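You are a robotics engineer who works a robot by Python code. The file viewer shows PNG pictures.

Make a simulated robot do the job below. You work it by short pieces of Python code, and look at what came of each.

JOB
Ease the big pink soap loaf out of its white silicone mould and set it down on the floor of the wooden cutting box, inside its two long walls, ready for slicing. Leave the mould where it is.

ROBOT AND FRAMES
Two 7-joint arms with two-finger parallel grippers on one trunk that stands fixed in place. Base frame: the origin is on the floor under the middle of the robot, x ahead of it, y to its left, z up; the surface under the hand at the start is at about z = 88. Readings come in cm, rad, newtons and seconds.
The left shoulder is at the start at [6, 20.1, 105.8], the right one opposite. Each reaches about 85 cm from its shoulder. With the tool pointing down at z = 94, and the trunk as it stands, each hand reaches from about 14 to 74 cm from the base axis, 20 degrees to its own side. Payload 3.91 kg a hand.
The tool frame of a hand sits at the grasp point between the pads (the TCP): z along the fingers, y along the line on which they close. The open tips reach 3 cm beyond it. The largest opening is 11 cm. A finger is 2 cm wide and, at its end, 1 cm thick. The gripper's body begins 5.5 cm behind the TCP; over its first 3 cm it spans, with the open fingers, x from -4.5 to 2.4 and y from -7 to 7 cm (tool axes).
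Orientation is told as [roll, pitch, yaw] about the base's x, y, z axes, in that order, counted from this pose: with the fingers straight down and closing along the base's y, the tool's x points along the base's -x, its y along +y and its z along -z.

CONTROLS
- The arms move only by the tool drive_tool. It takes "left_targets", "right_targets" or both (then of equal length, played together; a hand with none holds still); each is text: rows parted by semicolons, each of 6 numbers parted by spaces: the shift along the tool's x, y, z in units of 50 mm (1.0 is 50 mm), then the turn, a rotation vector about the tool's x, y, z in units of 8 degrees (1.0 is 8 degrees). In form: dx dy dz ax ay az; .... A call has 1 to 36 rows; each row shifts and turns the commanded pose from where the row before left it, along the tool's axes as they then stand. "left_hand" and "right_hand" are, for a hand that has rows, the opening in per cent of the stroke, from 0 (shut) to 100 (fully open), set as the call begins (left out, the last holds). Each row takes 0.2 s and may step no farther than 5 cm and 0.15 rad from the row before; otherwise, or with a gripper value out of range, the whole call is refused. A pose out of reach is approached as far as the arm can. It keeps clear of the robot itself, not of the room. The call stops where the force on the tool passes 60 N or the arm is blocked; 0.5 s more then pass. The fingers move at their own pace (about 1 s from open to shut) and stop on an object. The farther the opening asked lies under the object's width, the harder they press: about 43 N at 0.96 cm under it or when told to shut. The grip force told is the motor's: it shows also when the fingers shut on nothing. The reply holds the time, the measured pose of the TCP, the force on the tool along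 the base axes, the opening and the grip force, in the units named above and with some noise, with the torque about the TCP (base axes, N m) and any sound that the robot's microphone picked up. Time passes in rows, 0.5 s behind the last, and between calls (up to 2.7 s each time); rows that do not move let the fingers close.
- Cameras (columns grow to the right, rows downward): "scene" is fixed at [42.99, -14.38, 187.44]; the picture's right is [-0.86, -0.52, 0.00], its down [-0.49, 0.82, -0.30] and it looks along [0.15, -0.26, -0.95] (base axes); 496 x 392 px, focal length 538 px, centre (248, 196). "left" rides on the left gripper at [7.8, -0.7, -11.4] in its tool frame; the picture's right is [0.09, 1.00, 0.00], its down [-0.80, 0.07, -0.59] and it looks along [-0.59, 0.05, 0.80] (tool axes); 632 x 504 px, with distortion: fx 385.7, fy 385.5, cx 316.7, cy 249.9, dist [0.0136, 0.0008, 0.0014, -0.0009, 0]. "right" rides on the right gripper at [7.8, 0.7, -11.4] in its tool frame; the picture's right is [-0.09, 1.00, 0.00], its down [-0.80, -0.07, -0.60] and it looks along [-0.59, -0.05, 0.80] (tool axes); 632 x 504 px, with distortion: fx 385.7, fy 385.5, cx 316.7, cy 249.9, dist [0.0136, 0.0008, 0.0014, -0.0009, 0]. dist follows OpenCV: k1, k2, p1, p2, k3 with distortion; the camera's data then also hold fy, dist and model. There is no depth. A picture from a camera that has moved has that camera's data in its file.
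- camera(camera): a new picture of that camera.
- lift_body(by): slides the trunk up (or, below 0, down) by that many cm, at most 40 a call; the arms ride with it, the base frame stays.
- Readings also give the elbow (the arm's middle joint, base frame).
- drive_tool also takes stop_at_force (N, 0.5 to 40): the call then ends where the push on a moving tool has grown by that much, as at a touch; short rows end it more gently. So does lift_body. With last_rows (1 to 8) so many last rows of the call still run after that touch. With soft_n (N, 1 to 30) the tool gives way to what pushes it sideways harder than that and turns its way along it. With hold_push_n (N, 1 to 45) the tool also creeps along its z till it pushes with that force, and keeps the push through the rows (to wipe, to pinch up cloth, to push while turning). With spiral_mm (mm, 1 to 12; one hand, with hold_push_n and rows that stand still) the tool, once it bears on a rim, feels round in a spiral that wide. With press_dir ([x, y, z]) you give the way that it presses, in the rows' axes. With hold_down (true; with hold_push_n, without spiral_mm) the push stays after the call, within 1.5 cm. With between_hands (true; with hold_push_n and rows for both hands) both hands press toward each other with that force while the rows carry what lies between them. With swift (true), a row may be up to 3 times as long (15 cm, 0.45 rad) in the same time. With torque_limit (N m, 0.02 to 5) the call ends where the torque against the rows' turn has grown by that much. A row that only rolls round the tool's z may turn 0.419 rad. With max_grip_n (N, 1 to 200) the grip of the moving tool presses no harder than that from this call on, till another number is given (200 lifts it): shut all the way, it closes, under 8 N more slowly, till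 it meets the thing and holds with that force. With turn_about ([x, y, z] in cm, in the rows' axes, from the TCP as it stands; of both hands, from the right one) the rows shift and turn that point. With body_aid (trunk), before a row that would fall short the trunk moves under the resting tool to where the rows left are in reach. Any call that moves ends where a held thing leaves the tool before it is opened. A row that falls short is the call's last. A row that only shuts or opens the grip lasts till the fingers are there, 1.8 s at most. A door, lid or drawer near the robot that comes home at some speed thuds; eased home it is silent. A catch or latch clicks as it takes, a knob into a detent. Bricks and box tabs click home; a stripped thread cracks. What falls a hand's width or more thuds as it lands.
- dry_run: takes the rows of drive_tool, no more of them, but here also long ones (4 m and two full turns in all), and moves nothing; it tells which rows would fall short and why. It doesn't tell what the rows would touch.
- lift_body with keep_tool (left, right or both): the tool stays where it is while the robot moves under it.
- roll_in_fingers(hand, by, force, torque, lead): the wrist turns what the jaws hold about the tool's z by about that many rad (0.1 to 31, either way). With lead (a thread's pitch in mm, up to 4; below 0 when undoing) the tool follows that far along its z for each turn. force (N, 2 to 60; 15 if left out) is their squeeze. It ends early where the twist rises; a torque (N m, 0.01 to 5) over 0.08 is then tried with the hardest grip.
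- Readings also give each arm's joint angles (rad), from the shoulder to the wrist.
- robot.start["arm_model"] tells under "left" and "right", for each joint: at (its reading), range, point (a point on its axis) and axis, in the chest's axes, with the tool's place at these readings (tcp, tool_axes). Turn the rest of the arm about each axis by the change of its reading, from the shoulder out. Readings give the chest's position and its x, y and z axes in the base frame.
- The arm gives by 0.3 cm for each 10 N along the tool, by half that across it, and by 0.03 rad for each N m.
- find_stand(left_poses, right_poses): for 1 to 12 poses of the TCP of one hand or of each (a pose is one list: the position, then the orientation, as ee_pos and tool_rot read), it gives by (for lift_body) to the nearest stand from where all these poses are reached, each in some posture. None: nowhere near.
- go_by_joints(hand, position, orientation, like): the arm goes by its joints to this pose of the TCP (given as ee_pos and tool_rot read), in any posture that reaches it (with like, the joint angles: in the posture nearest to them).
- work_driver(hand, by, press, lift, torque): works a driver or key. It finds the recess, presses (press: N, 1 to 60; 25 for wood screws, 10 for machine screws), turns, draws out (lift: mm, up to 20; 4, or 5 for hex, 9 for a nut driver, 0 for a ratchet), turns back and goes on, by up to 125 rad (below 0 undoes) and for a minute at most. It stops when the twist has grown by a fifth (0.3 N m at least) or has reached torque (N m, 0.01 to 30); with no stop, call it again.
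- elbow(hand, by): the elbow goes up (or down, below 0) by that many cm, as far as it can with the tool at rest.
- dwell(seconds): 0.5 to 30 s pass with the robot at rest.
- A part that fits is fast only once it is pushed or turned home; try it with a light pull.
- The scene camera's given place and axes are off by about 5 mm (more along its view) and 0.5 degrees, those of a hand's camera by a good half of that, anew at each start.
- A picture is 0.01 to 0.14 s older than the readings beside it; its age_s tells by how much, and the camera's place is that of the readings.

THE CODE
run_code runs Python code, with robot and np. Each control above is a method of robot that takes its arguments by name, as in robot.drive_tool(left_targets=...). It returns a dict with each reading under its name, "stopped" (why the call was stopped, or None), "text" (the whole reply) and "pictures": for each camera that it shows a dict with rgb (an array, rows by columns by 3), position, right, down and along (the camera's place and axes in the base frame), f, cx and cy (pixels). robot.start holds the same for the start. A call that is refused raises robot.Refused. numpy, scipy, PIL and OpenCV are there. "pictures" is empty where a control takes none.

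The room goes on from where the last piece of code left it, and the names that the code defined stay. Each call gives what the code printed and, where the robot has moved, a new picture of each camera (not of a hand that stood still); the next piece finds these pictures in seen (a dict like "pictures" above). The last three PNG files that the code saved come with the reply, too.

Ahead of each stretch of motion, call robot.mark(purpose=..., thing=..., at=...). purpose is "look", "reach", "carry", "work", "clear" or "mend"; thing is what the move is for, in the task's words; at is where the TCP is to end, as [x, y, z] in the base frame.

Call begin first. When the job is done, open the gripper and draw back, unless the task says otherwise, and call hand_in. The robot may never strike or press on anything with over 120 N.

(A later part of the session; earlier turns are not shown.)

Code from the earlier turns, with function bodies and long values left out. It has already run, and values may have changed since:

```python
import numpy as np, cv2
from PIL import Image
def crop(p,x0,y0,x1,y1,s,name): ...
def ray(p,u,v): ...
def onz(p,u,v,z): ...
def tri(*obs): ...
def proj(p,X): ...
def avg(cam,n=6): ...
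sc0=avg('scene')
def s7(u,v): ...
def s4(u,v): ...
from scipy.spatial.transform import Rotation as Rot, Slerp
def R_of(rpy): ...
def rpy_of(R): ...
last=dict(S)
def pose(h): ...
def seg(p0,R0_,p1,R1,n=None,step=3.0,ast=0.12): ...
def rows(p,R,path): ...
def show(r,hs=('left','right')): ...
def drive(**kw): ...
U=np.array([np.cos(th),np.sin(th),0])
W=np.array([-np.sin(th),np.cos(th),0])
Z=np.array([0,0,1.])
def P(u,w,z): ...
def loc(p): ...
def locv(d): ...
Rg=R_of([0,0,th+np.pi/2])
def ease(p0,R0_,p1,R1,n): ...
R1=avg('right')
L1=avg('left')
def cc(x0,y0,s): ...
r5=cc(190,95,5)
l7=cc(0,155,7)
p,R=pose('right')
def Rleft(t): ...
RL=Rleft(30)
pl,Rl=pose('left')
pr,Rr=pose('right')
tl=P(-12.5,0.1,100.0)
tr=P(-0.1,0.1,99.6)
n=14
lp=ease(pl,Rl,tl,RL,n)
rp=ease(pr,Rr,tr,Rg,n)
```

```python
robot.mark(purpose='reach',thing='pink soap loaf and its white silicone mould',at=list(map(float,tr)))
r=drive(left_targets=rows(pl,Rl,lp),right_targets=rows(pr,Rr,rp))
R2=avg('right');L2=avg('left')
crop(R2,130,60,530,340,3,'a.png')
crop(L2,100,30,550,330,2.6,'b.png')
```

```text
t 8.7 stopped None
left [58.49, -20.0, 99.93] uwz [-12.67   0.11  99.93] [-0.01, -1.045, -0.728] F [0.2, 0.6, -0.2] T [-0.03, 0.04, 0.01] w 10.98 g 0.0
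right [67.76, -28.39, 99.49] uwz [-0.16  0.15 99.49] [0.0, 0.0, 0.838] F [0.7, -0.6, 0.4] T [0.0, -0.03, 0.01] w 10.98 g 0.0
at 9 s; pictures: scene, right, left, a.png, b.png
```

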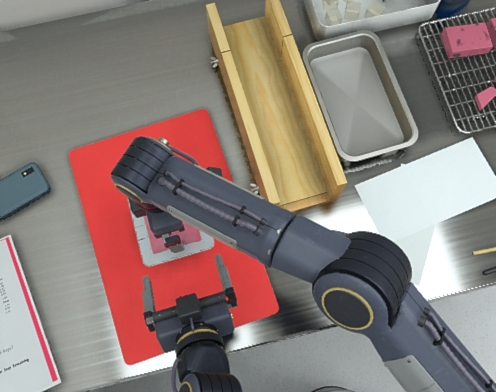

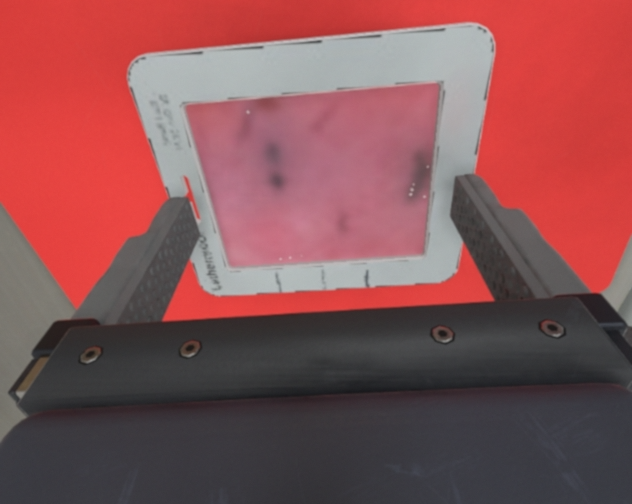

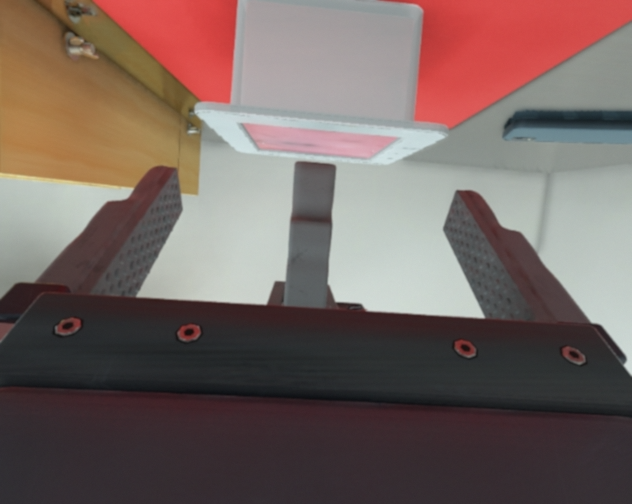

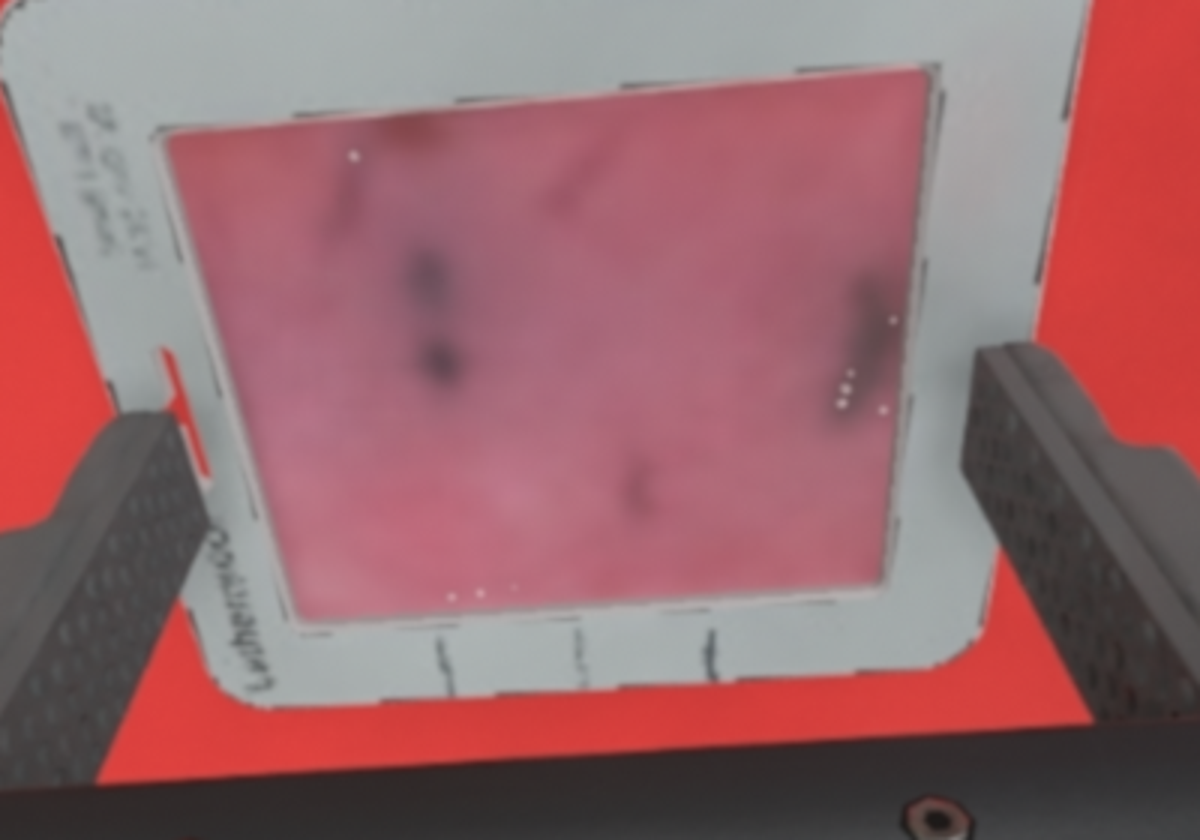

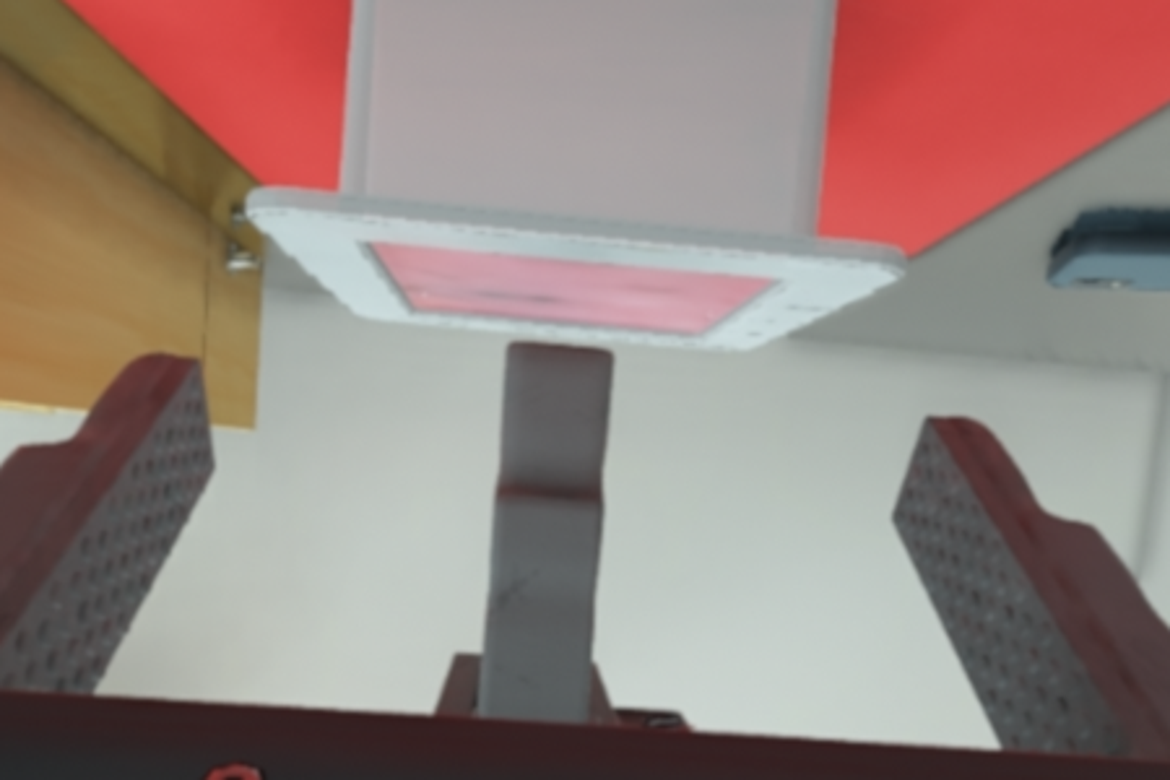

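```python
from scipy.optimize import least_squares
r3=cc(130,60,3);l26=cc(100,30,2.6)
pr2,Rr2=pose('right');pl2,Rl2=pose('left')
def adj(p,x):
    B=np.c_[p['right'],p['down'],p['along']]
    B2=B@Rot.from_rotvec(x[3:]).as_matrix()
    q=dict(p);q['position']=p['position']+B@x[:3];q['right'],q['down'],q['along']=B2.T;return q
# corners: far-left, far-right, near-right, near-left
obs=[('s',sc0,[s7(*q) for q in [(204,302),(540,207),(643,592),(301,693)]]),
('r',R1,[r5(*q) for q in [(356,856),(238,320),(1075,250),(1053,803)]]),
('r',R2,[r3(*q) for q in [(298,623),(163,134),(928,68),(884,586)]]),
('l',L2,[l26(*q) for q in [(707,336),(412,313),(365,241),(783,279)]])]
tipsR=[((0.95,-5.49,3),r3(173,413)),((-0.95,-5.49,3),r3(211,520)),((0.95,5.49,3),r3(977,349)),((-0.95,5.49,3),r3(961,463))]
tipsL=[((0.95,-5.49,3),l26(199,360)),((-0.95,-5.49,3),l26(215,467)),((0.95,5.49,3),l26(927,417)),((-0.95,5.49,3),l26(893,517))]
def corners(s):
    u,w,z,l,b,a=s;c,sn=np.cos(a),np.sin(a)
    return [P(u+c*i*l/2-sn*j*b/2,w+sn*i*l/2+c*j*b/2,z) for i,j in[(1,1),(1,-1),(-1,-1),(-1,1)]]
def res(x):
    X={'s':x[6:12],'r':x[12:18],'l':x[18:24]};o=[]
    for k,p,uv in obs:
        q=adj(p,X[k])
        for c_,m in zip(corners(x[:6]),uv):o+=list((proj(q,c_)-m)/1.0)
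    for t,m in tipsR:o+=list((proj(adj(R2,X['r']),pr2+Rr2@(np.array(t)*[x[24],1,x[25]]))-m)/1.0)
    for t,m in tipsL:o+=list((proj(adj(L2,X['l']),pl2+Rl2@(np.array(t)*[x[24],1,x[25]]))-m)/1.0)
    for k,sg in(('s',1),('r',.6),('l',.6)):o+=list(X[k][:3]/(.5*sg))+list(X[k][3:]/(.009*sg))
    o+=[(x[24]-1)/.1,(x[25]-1)/.03]
    return np.array(o)
f=least_squares(res,np.r_[0,0,95,10.3,8.5,0,np.zeros(18),1,1])
np.set_printoptions(precision=3)
print(f.x[:6],f.x[6:24].reshape(3,6),f.x[24:]);print(np.round(f.fun,1))
print(np.sqrt(np.diag(np.linalg.inv(f.jac.T@f.jac)))[:6])
CAL={'scene':f.x[6:12],'right':f.x[12:18],'left':f.x[18:24]}
print([Rr2.T@(c_-pr2) for c_ in corners(f.x[:6])])
crop(R2,160,160,240,250,10,'a.png');crop(R2,400,140,490,230,10,'b.png')
Image.fromarray(L2['rgb'][0:200,180:460][::-1,::-1]).resize((1120,800),Image.BICUBIC).save('c.png')
```

```text
[-0.053  0.322 94.721 10.313  8.567  0.003] [[-0.136  0.018  0.413 -0.002 -0.002 -0.001]
 [ 0.103 -0.43  -0.109  0.001 -0.004 -0.001]
 [-0.08  -0.246  0.465 -0.003 -0.003  0.002]] [0.961 0.967]
[ 0.9  0.5 -0.9  1.1 -0.7 -0.5  0.6 -1.1  0.8 -0.  -0.5  0.5 -0.9 -0.3
 -0.8  0.8  0.8  0.1 -0.6  0.   1.4 -0.8 -0.9 -0.3 -3.1  0.8  2.1  0.2
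 -0.5 -0.4  1.9 -0.3  0.8 -0.4 -0.1  0.1 -0.3 -0.2 -0.2  0.7  0.2  0.1
 -0.1 -0.1 -0.5  0.1 -0.2 -0.2 -0.3  0.   0.8 -0.2 -0.2 -0.1  0.3 -1.4
 -0.4  0.2 -0.7 -0.2 -0.3 -0.8  1.5 -0.6 -0.5  0.4 -0.4 -1.1]
[0.031 0.036 0.058 0.053 0.044 0.004]
[array([-4.432, -5.283,  4.769]), array([ 4.136, -5.252,  4.769]), array([4.098, 5.062, 4.769]), array([-4.469,  5.03 ,  4.769])]
at 9 s; pictures: a.png, b.png, c.png
```

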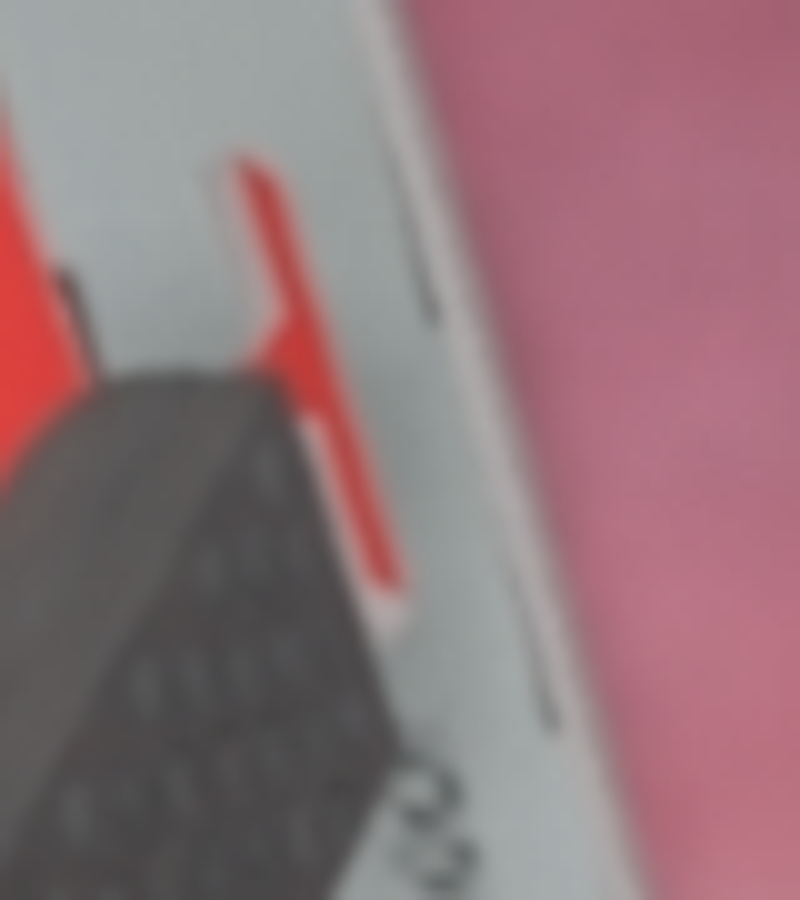

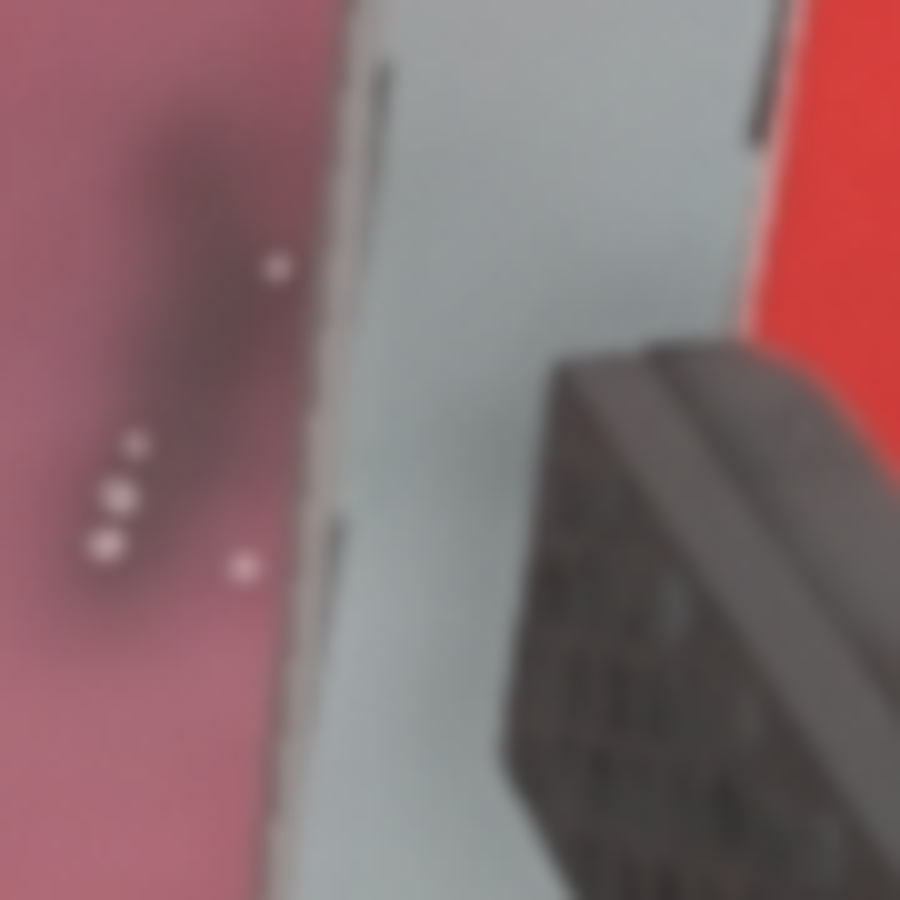

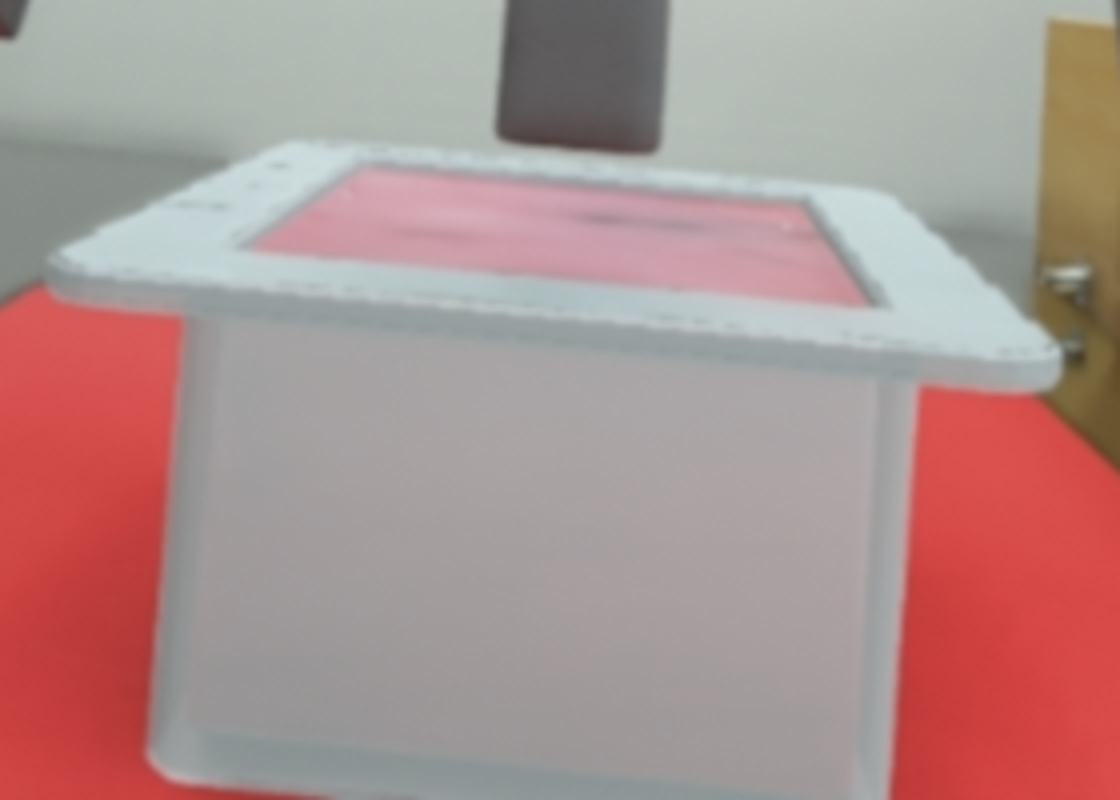

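```python
pr,Rr=pose('right')
a=pr+Rr@np.array([-0.16,-0.11,0.6]);b=a+Rr@np.array([0,0,2.9])
robot.mark(purpose='work',thing='white silicone mould',at=list(map(float,b)))
path=seg(pr,Rr,a,Rr,2)+seg(a,Rr,b,Rr,14)
r=drive(right_targets=rows(pr,Rr,path),right_hand=97,stop_at_force=18)
print(r['text'])
def views(n=3):
    global Rn,Ln
    Rn=avg('right',n);Ln=avg('left',n)
    crop(Rn,90,0,550,330,2.5,'a.png')
    Image.fromarray(Ln['rgb'][0:260,130:510][::-1,::-1]).resize((1140,780),Image.BICUBIC).save('b.png')
views()
```

```text
t 12.3 stopped stopped in row 15 (right hand): the force on the tool changed by as much as was asked; the commanded pose now lies on the row's line, as far along as the tool got
left [58.49, -19.99, 99.93] uwz [-12.673   0.117  99.93 ] [-0.01, -1.045, -0.73] F [0.4, -0.1, -0.6] T [0.04, 0.02, -0.02] w 10.98 g 0.1
right [68.02, -28.16, 97.79] uwz [-0.126  0.499 97.79 ] [-0.004, 0.0, 0.835] F [0.0, 1.1, 5.7] T [0.03, 0.03, -0.01] w 9.74 g 2.6
t: 12.3
left_ee_pos: [58.49, -19.99, 99.93]
left_tool_rot: [-0.01, -1.045, -0.73]
left_contact_force: [0.4, -0.1, -0.6]
left_torque: [0.04, 0.02, -0.02]
left_width: 10.98
left_gripper_force: 0.1
left_joint angles: [-0.911, 1.227, -0.524, 1.466, -0.534, -0.391, 0.644]
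left_elbow: [25.46, 0.66, 132.95]
right_ee_pos: [68.02, -28.16, 97.79]
right_tool_rot: [-0.004, 0.0, 0.835]
right_contact_force: [0.0, 1.1, 5.7]
right_torque: [0.03, 0.03, -0.01]
right_width: 9.74
right_gripper_force: 2.6
right_joint angles: [0.141, 1.189, 0.166, 0.571, -0.517, 1.381, -0.819]
right_elbow: [36.81, -28.5, 124.04]
right joints allow a turn about the tool's z of: [4.014, -2.269]
trunk travel left (down, up): [-58.2, 0.8]
chest position: [0.38, -0.09, 113.77]
chest axes: [[1.0, 0.0001, -0.0021], [-0.0001, 1.0, 0.0009], [0.0021, -0.0009, 1.0]]
stopped in row 15 (right hand): the force on the tool changed by as much as was asked; the commanded pose now lies on the row's line, as far along as the tool got
at 12 s; pictures: scene, right, a.png, b.png
```

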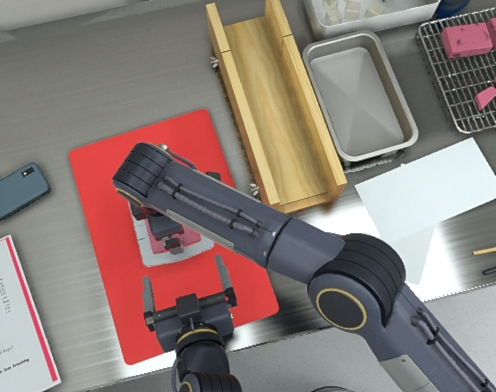

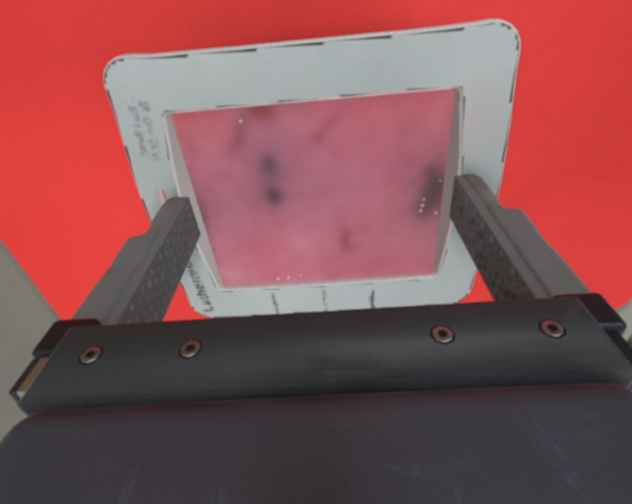

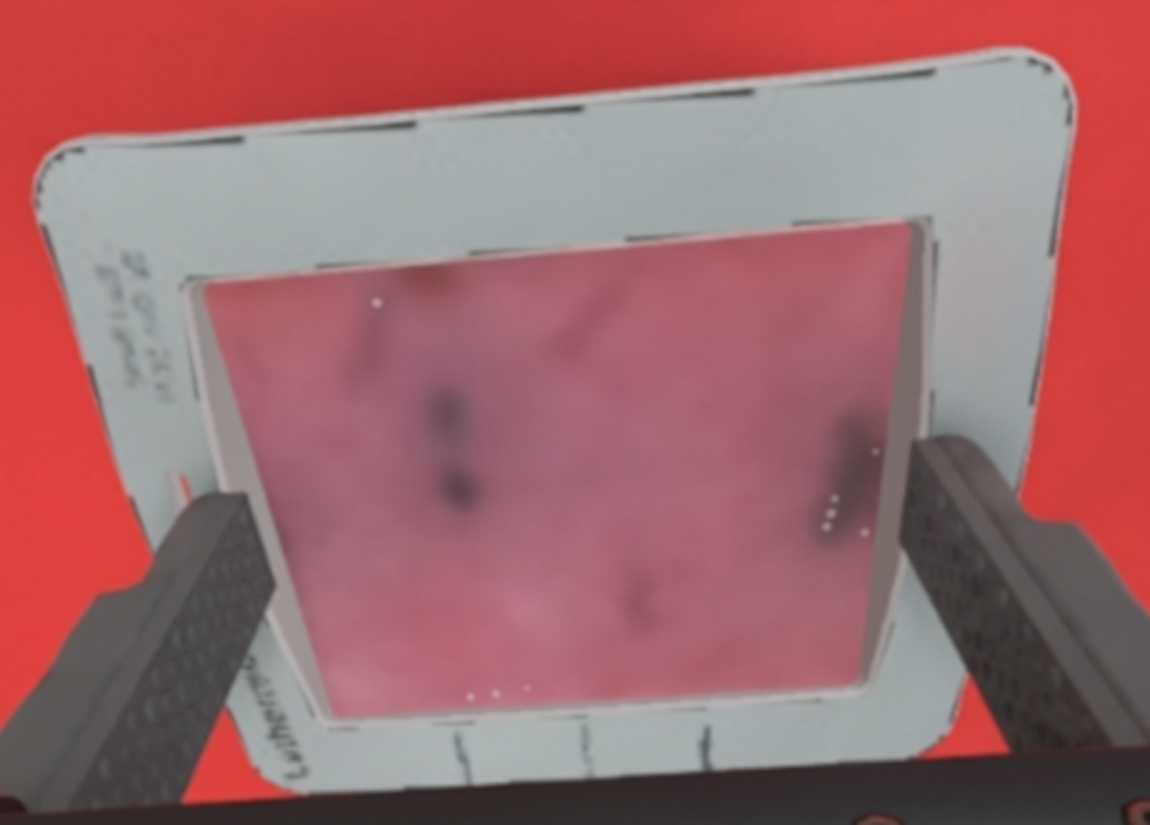

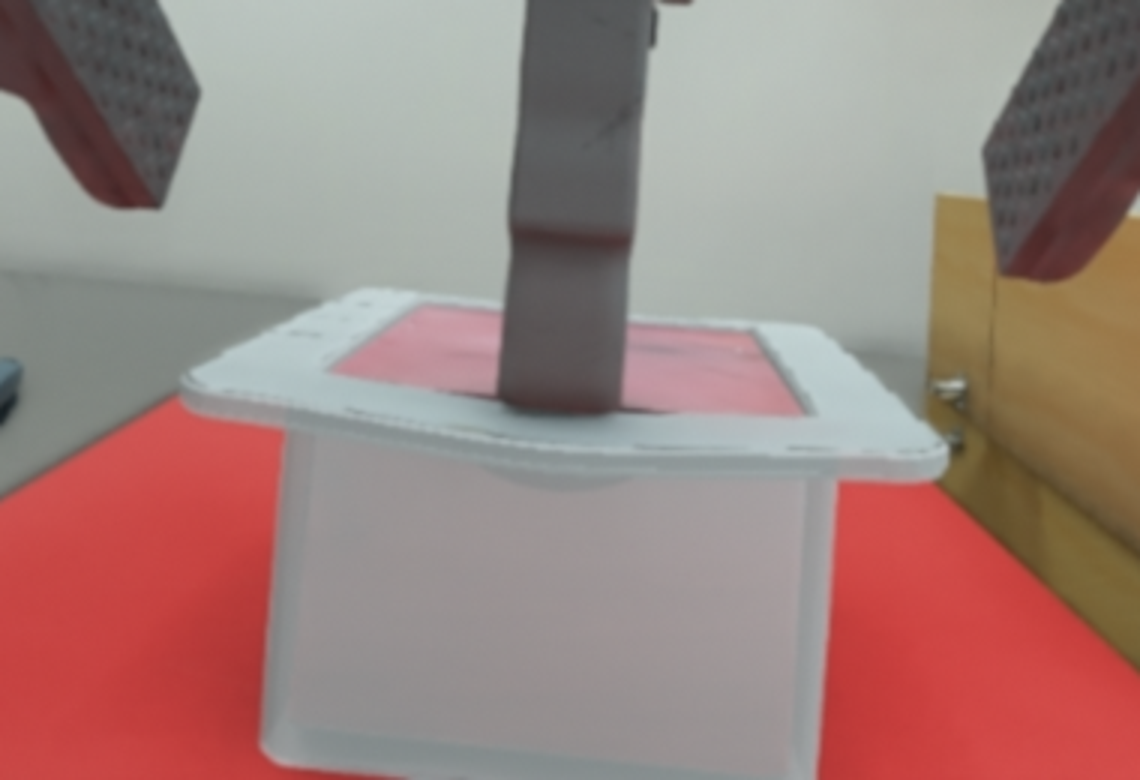

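```python
r=robot.camera(camera='right');print(r['text']);last.update({k:v for k,v in r.items() if k!='pictures'})
q=adj(Rn,CAL['right']);r25=cc(90,0,2.5)
pr,Rr=pose('right')
for n,uv,z in [('soap fr',(205,285),94.6),('soap fl',(330,717),94.6),('soap nr',(910,222),94.6),('soap nl',(861,680),94.6),('wall far',(224,490),94.7),('wall near',(921,435),94.7)]:
    x=onz(q,*r25(*uv),z);print(n,loc(x),Rr.T@(x-pr))
for uv in [(245,493),(275,585),(915,441),(901,537)]:
    x=onz(q,*r25(*uv),pr[2]-2.9);print(loc(x),Rr.T@(x-pr))
```

```text
taken
soap fr [ 4.93 -3.87 94.6 ] [ 4.386 -5.028  3.21 ]
soap fl [ 5.076  4.514 94.6  ] [-3.997 -5.202  3.211]
soap nr [-5.106 -3.892 94.6  ] [4.375 5.008 3.17 ]
soap nl [-5.206  4.404 94.6  ] [-3.921  5.08   3.17 ]
wall far [ 5.611 -0.627 94.7  ] [ 1.145 -5.72   3.113]
wall near [-5.646 -0.675 94.7  ] [1.156 5.536 3.068]
[ 5.202 -0.642 94.89 ] [ 1.159 -5.312  2.921]
[ 5.197  1.168 94.89 ] [-0.651 -5.313  2.921]
[-5.5   -0.675 94.89 ] [1.156 5.39  2.878]
[-5.489  1.076 94.89 ] [-0.595  5.373  2.879]
at 12 s; pictures: none, as the robot has not moved
```

```python
print(Rn['position'],R2['position'],seen['right']['position'])
r=robot.dwell(seconds=0.5);last.update(r);show(r);print(r['text'])
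views()
```

```text
[ 62.37 -33.63 108.92] [ 62.18 -33.87 111.04] [ 62.37 -33.63 108.92]
t 12.9 stopped None
left [58.49, -20.0, 99.93] uwz [-12.666   0.11   99.93 ] [-0.009, -1.045, -0.73] F [0.1, -0.2, 1.2] T [0.0, -0.03, 0.0] w 10.98 g 0.0
right [68.02, -28.18, 97.79] uwz [-0.112  0.485 97.79 ] [-0.004, -0.002, 0.835] F [-0.3, 0.0, 3.9] T [0.01, 0.0, -0.04] w 10.68 g 0.1
t: 12.9
left_ee_pos: [58.49, -20.0, 99.93]
left_tool_rot: [-0.009, -1.045, -0.73]
left_contact_force: [0.1, -0.2, 1.2]
left_mean force: [0.4, -0.17, -0.47]
left_torque: [0.0, -0.03, 0.0]
left_width: 10.98
left_gripper_force: 0.0
left_joint angles: [-0.911, 1.225, -0.524, 1.466, -0.532, -0.391, 0.642]
left_elbow: [25.46, 0.66, 132.95]
right_ee_pos: [68.02, -28.18, 97.79]
right_tool_rot: [-0.004, -0.002, 0.835]
right_contact_force: [-0.3, 0.0, 3.9]
right_mean force: [-0.33, -0.13, 4.96]
right_torque: [0.01, 0.0, -0.04]
right_width: 10.68
right_gripper_force: 0.1
right_joint angles: [0.141, 1.187, 0.168, 0.574, -0.515, 1.377, -0.819]
right_elbow: [37.01, -28.89, 124.03]
trunk travel left (down, up): [-58.2, 0.8]
chest position: [0.4, -0.1, 113.78]
chest axes: [[1.0, 0.0, -0.0024], [0.0, 1.0, 0.001], [0.0024, -0.001, 1.0]]
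at 13 s; pictures: scene, a.png, b.png
```

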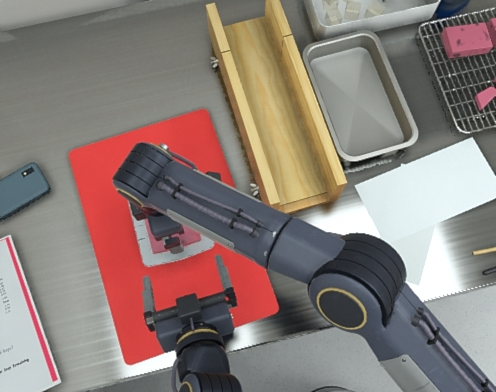

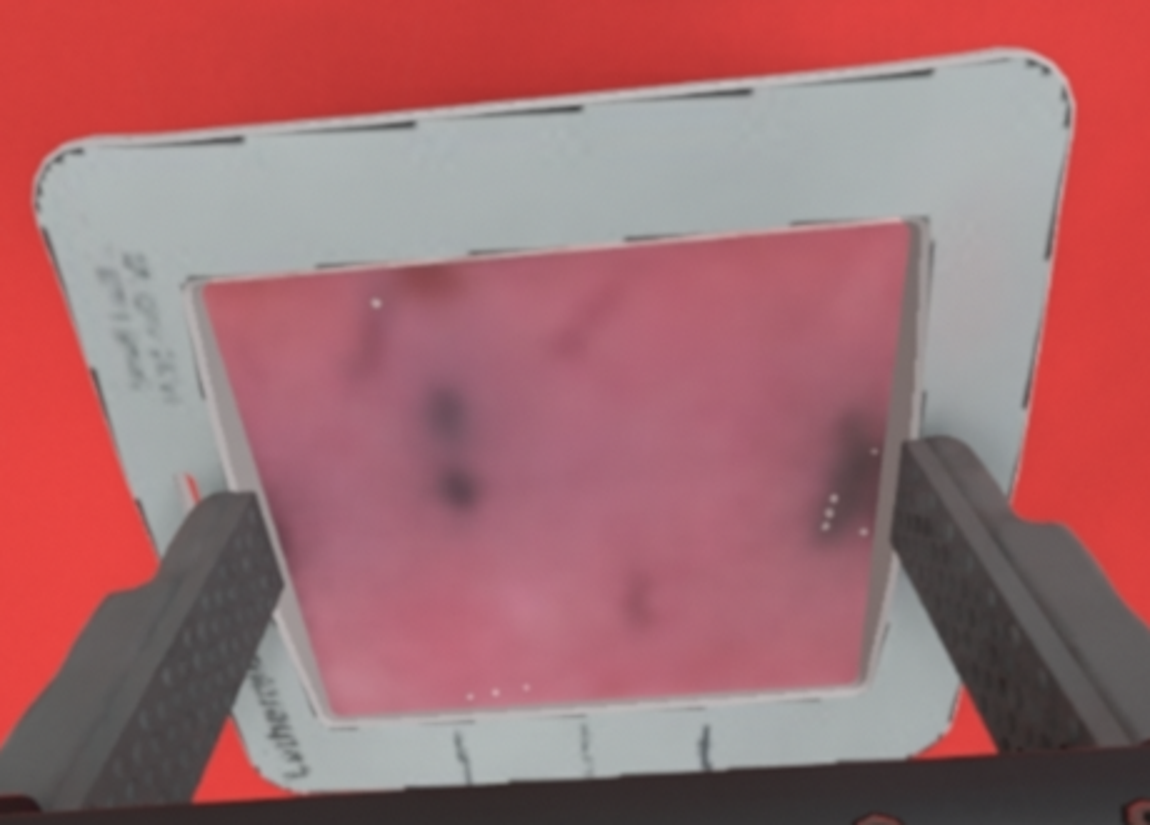

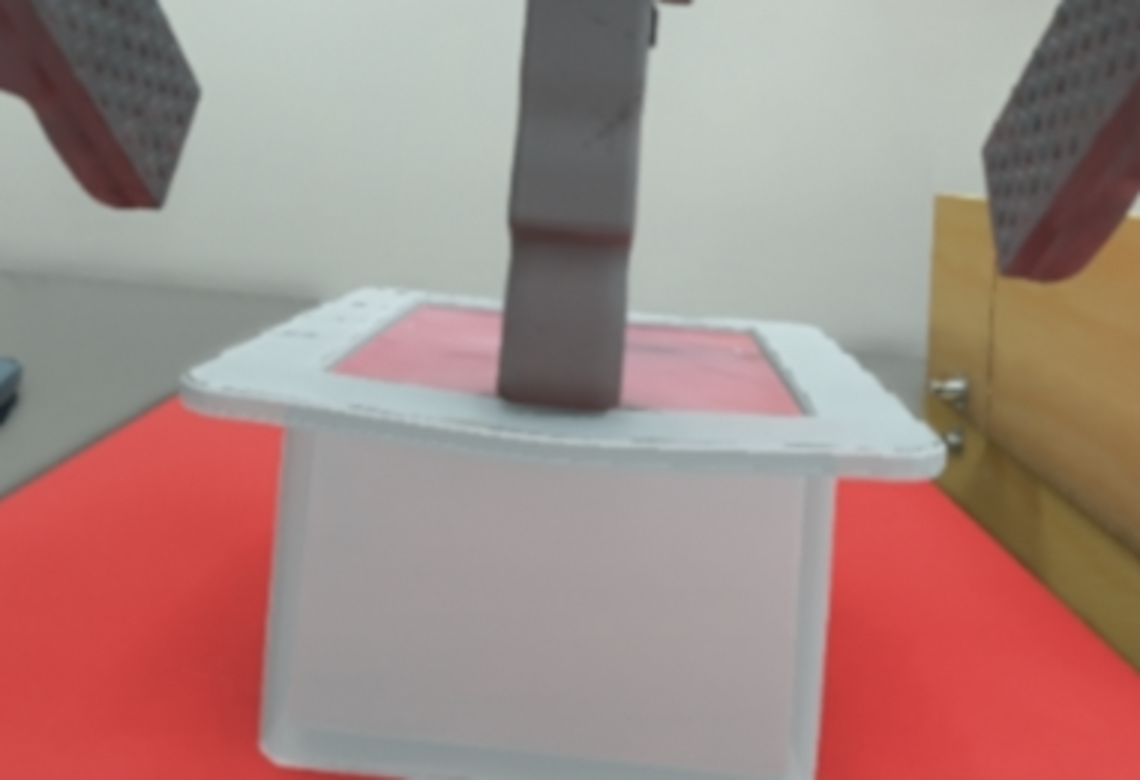

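```python
pr,Rr=pose('right')
b=pr+Rr@np.array([0.05,0,1.5])
robot.mark(purpose='work',thing='white silicone mould',at=list(map(float,b)))
r=drive(right_targets=rows(pr,Rr,[(pr,Rr)]+seg(pr,Rr,b,Rr,8)),right_hand=100)
views()
```

```text
t 15.8 stopped None
left [58.44, -19.95, 99.95] uwz [-12.737   0.113  99.95 ] [-0.009, -1.045, -0.73] F [-0.5, 0.0, 0.0] T [-0.01, 0.02, -0.04] w 10.98 g 0.0
right [68.03, -28.36, 97.19] uwz [ 0.016  0.358 97.19 ] [-0.002, -0.008, 0.834] F [-0.1, -1.0, 23.4] T [0.04, 0.07, 0.02] w 10.95 g 0.0
at 17 s; pictures: scene, right, a.png, b.png
```

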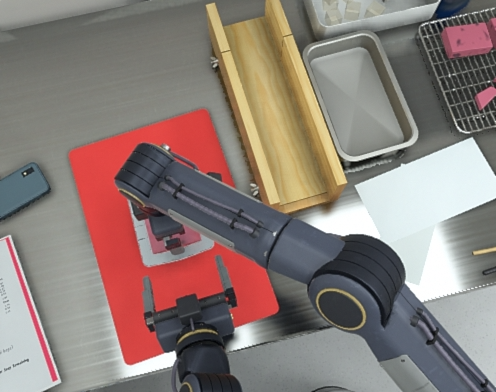

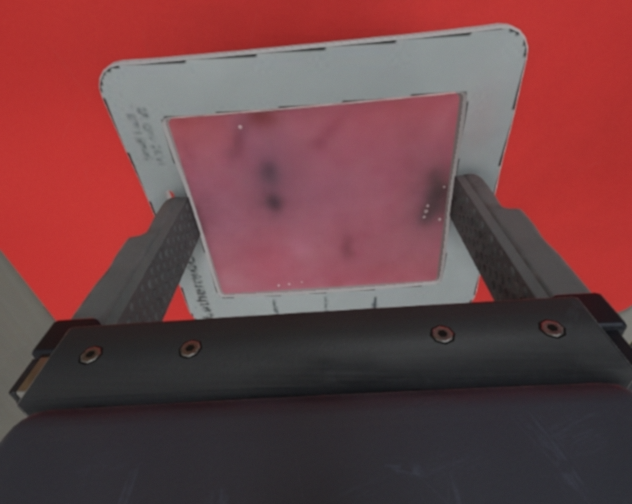

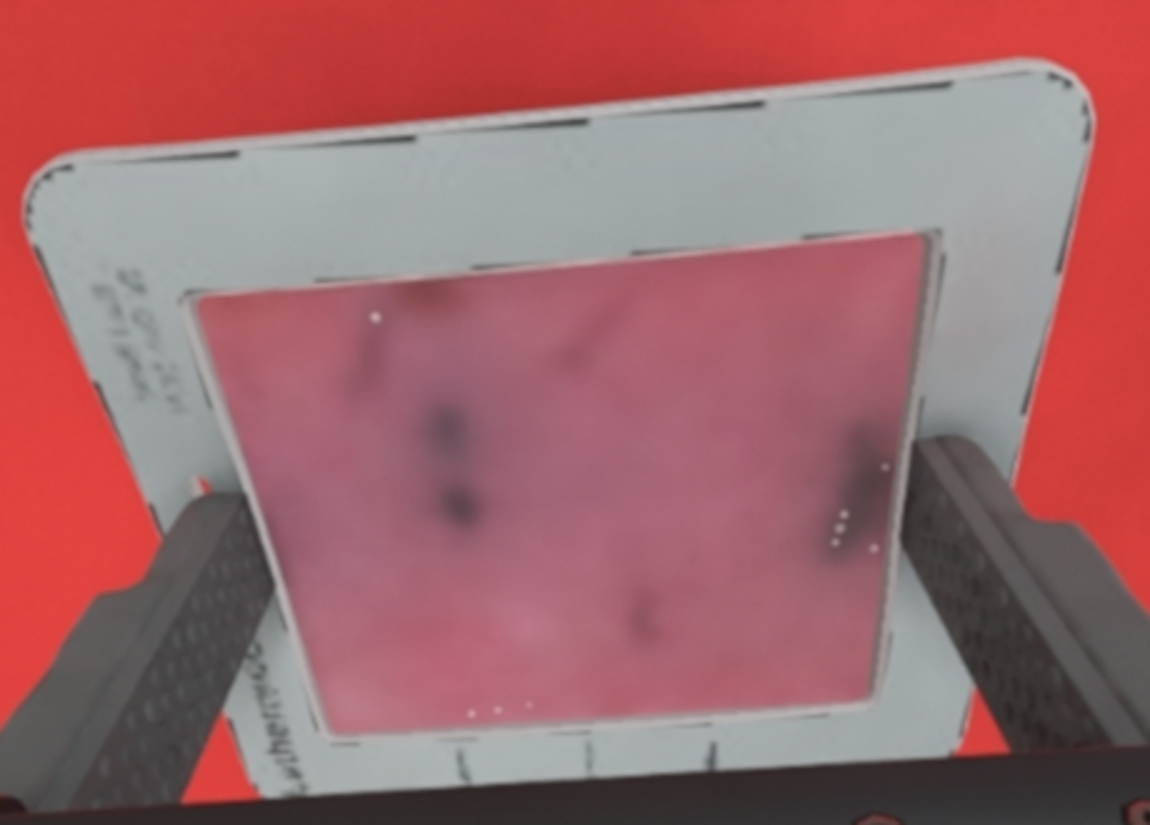

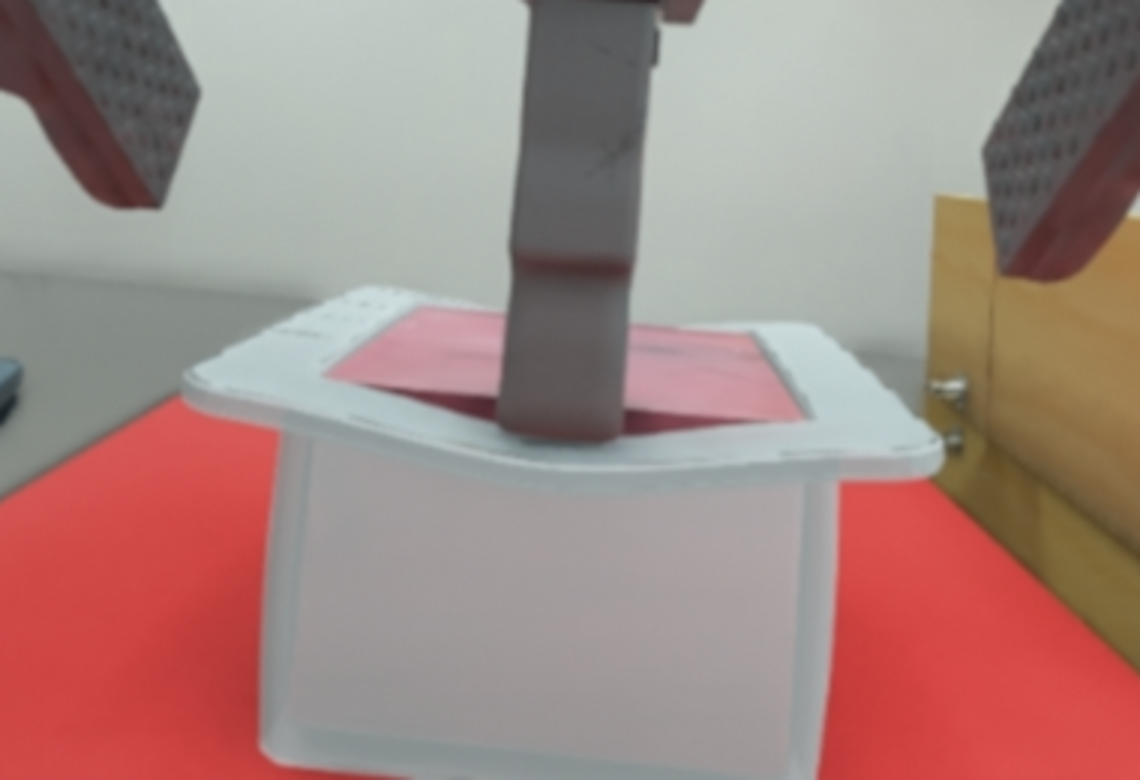

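```python
pr,Rr=pose('right')
b=pr+Rr@np.array([0.0,0.04,1.4])
robot.mark(purpose='work',thing='white silicone mould',at=list(map(float,b)))
r=drive(right_targets=rows(pr,Rr,seg(pr,Rr,b,Rr,8)),right_hand=95)
views()
```

```text
t 18.6 stopped None
left [58.41, -19.92, 100.16] uwz [-12.779   0.115 100.16 ] [-0.008, -1.047, -0.73] F [0.3, 0.5, 0.1] T [0.0, 0.01, 0.03] w 10.98 g 0.0
right [68.05, -28.38, 96.75] uwz [ 0.045  0.357 96.75 ] [-0.01, -0.009, 0.833] F [-0.3, -0.8, 40.0] T [0.08, 0.12, 0.08] w 10.56 g 3.9
at 19 s; pictures: scene, right, a.png, b.png
```

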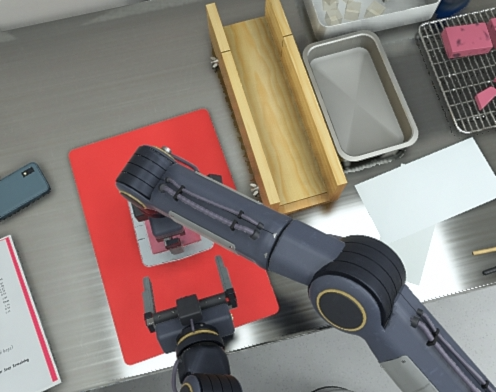

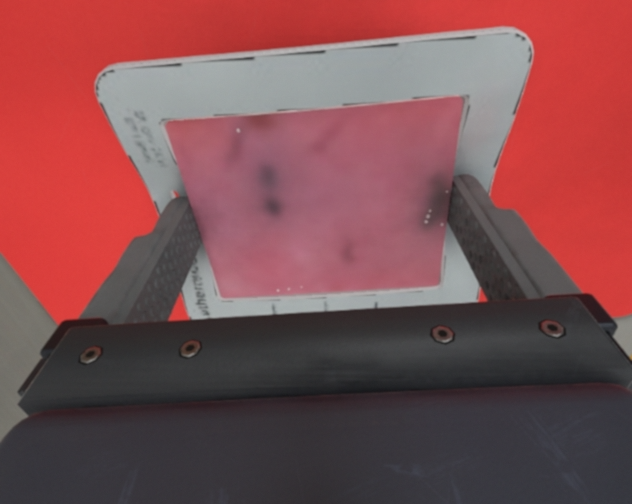

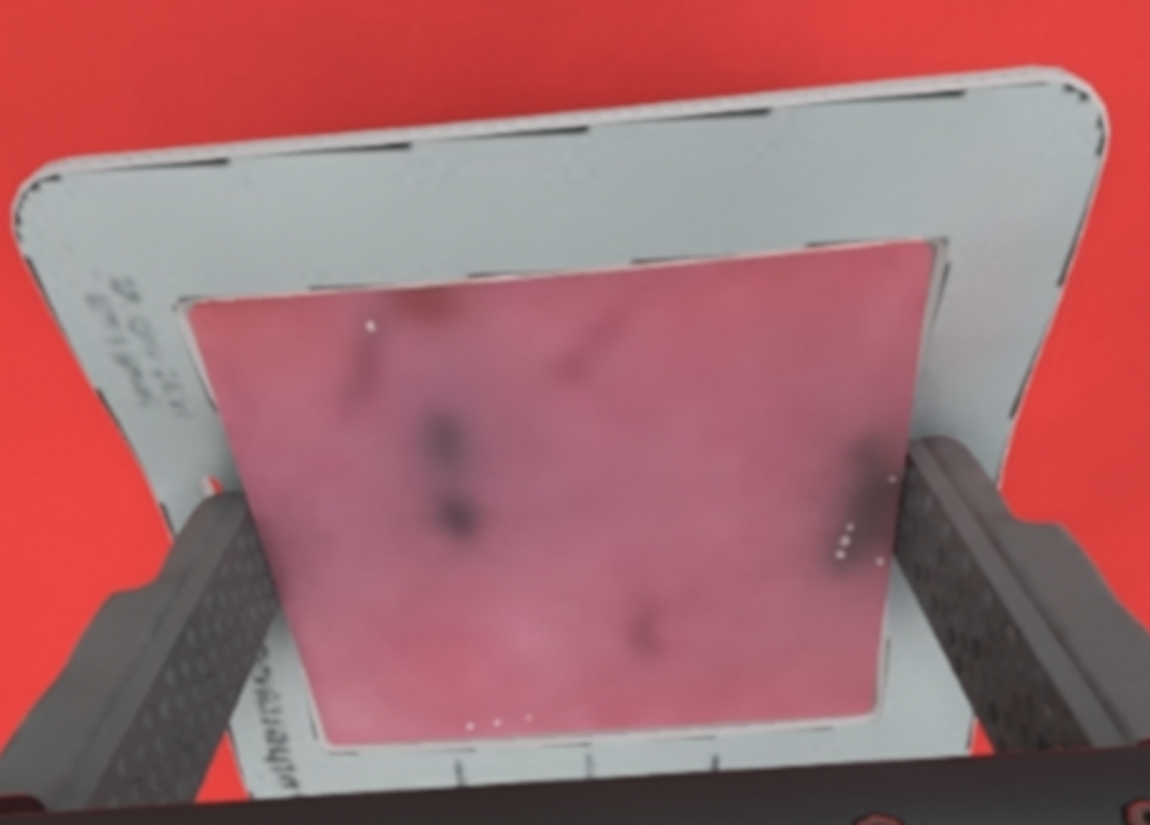

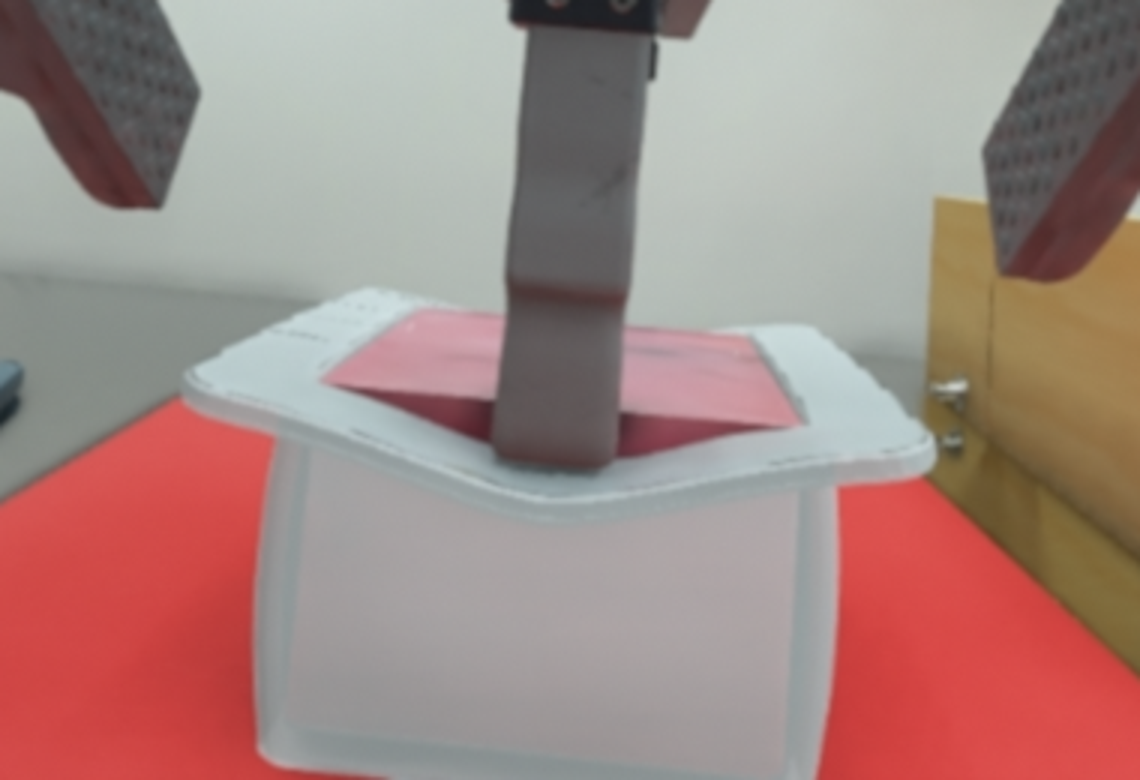

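```python
pl,Rl=pose('left');pr,Rr=pose('right')
RL=Rleft(20);tl=P(-4.5,0.3,97.35)
lp=ease(pl,Rl,tl,RL,8)
kw=dict(left_targets=rows(pl,Rl,lp),right_targets=rows(pr,Rr,[(pr,Rr)]*8))
t=robot.dry_run(**kw)['text'];print(t)
if 'every row' in t:
    robot.mark(purpose='reach',thing='pink soap loaf and the rim of its white silicone mould',at=list(map(float,tl)))
    r=drive(**kw,right_hand=0,left_hand=86)
    views()
```

```text
every row is in reach
t 20.7 stopped None
left [64.65, -25.34, 97.32] uwz [-4.516  0.313 97.32 ] [0.002, -1.218, -0.741] F [-0.3, 0.1, 0.0] T [0.02, -0.03, 0.01] w 9.51 g 0.1
right [68.05, -28.37, 96.74] uwz [ 0.038  0.364 96.74 ] [-0.006, -0.006, 0.829] F [0.6, -1.0, 41.1] T [0.09, 0.09, 0.02] w 10.48 g 39.2
at 21 s; pictures: scene, left, a.png, b.png
```

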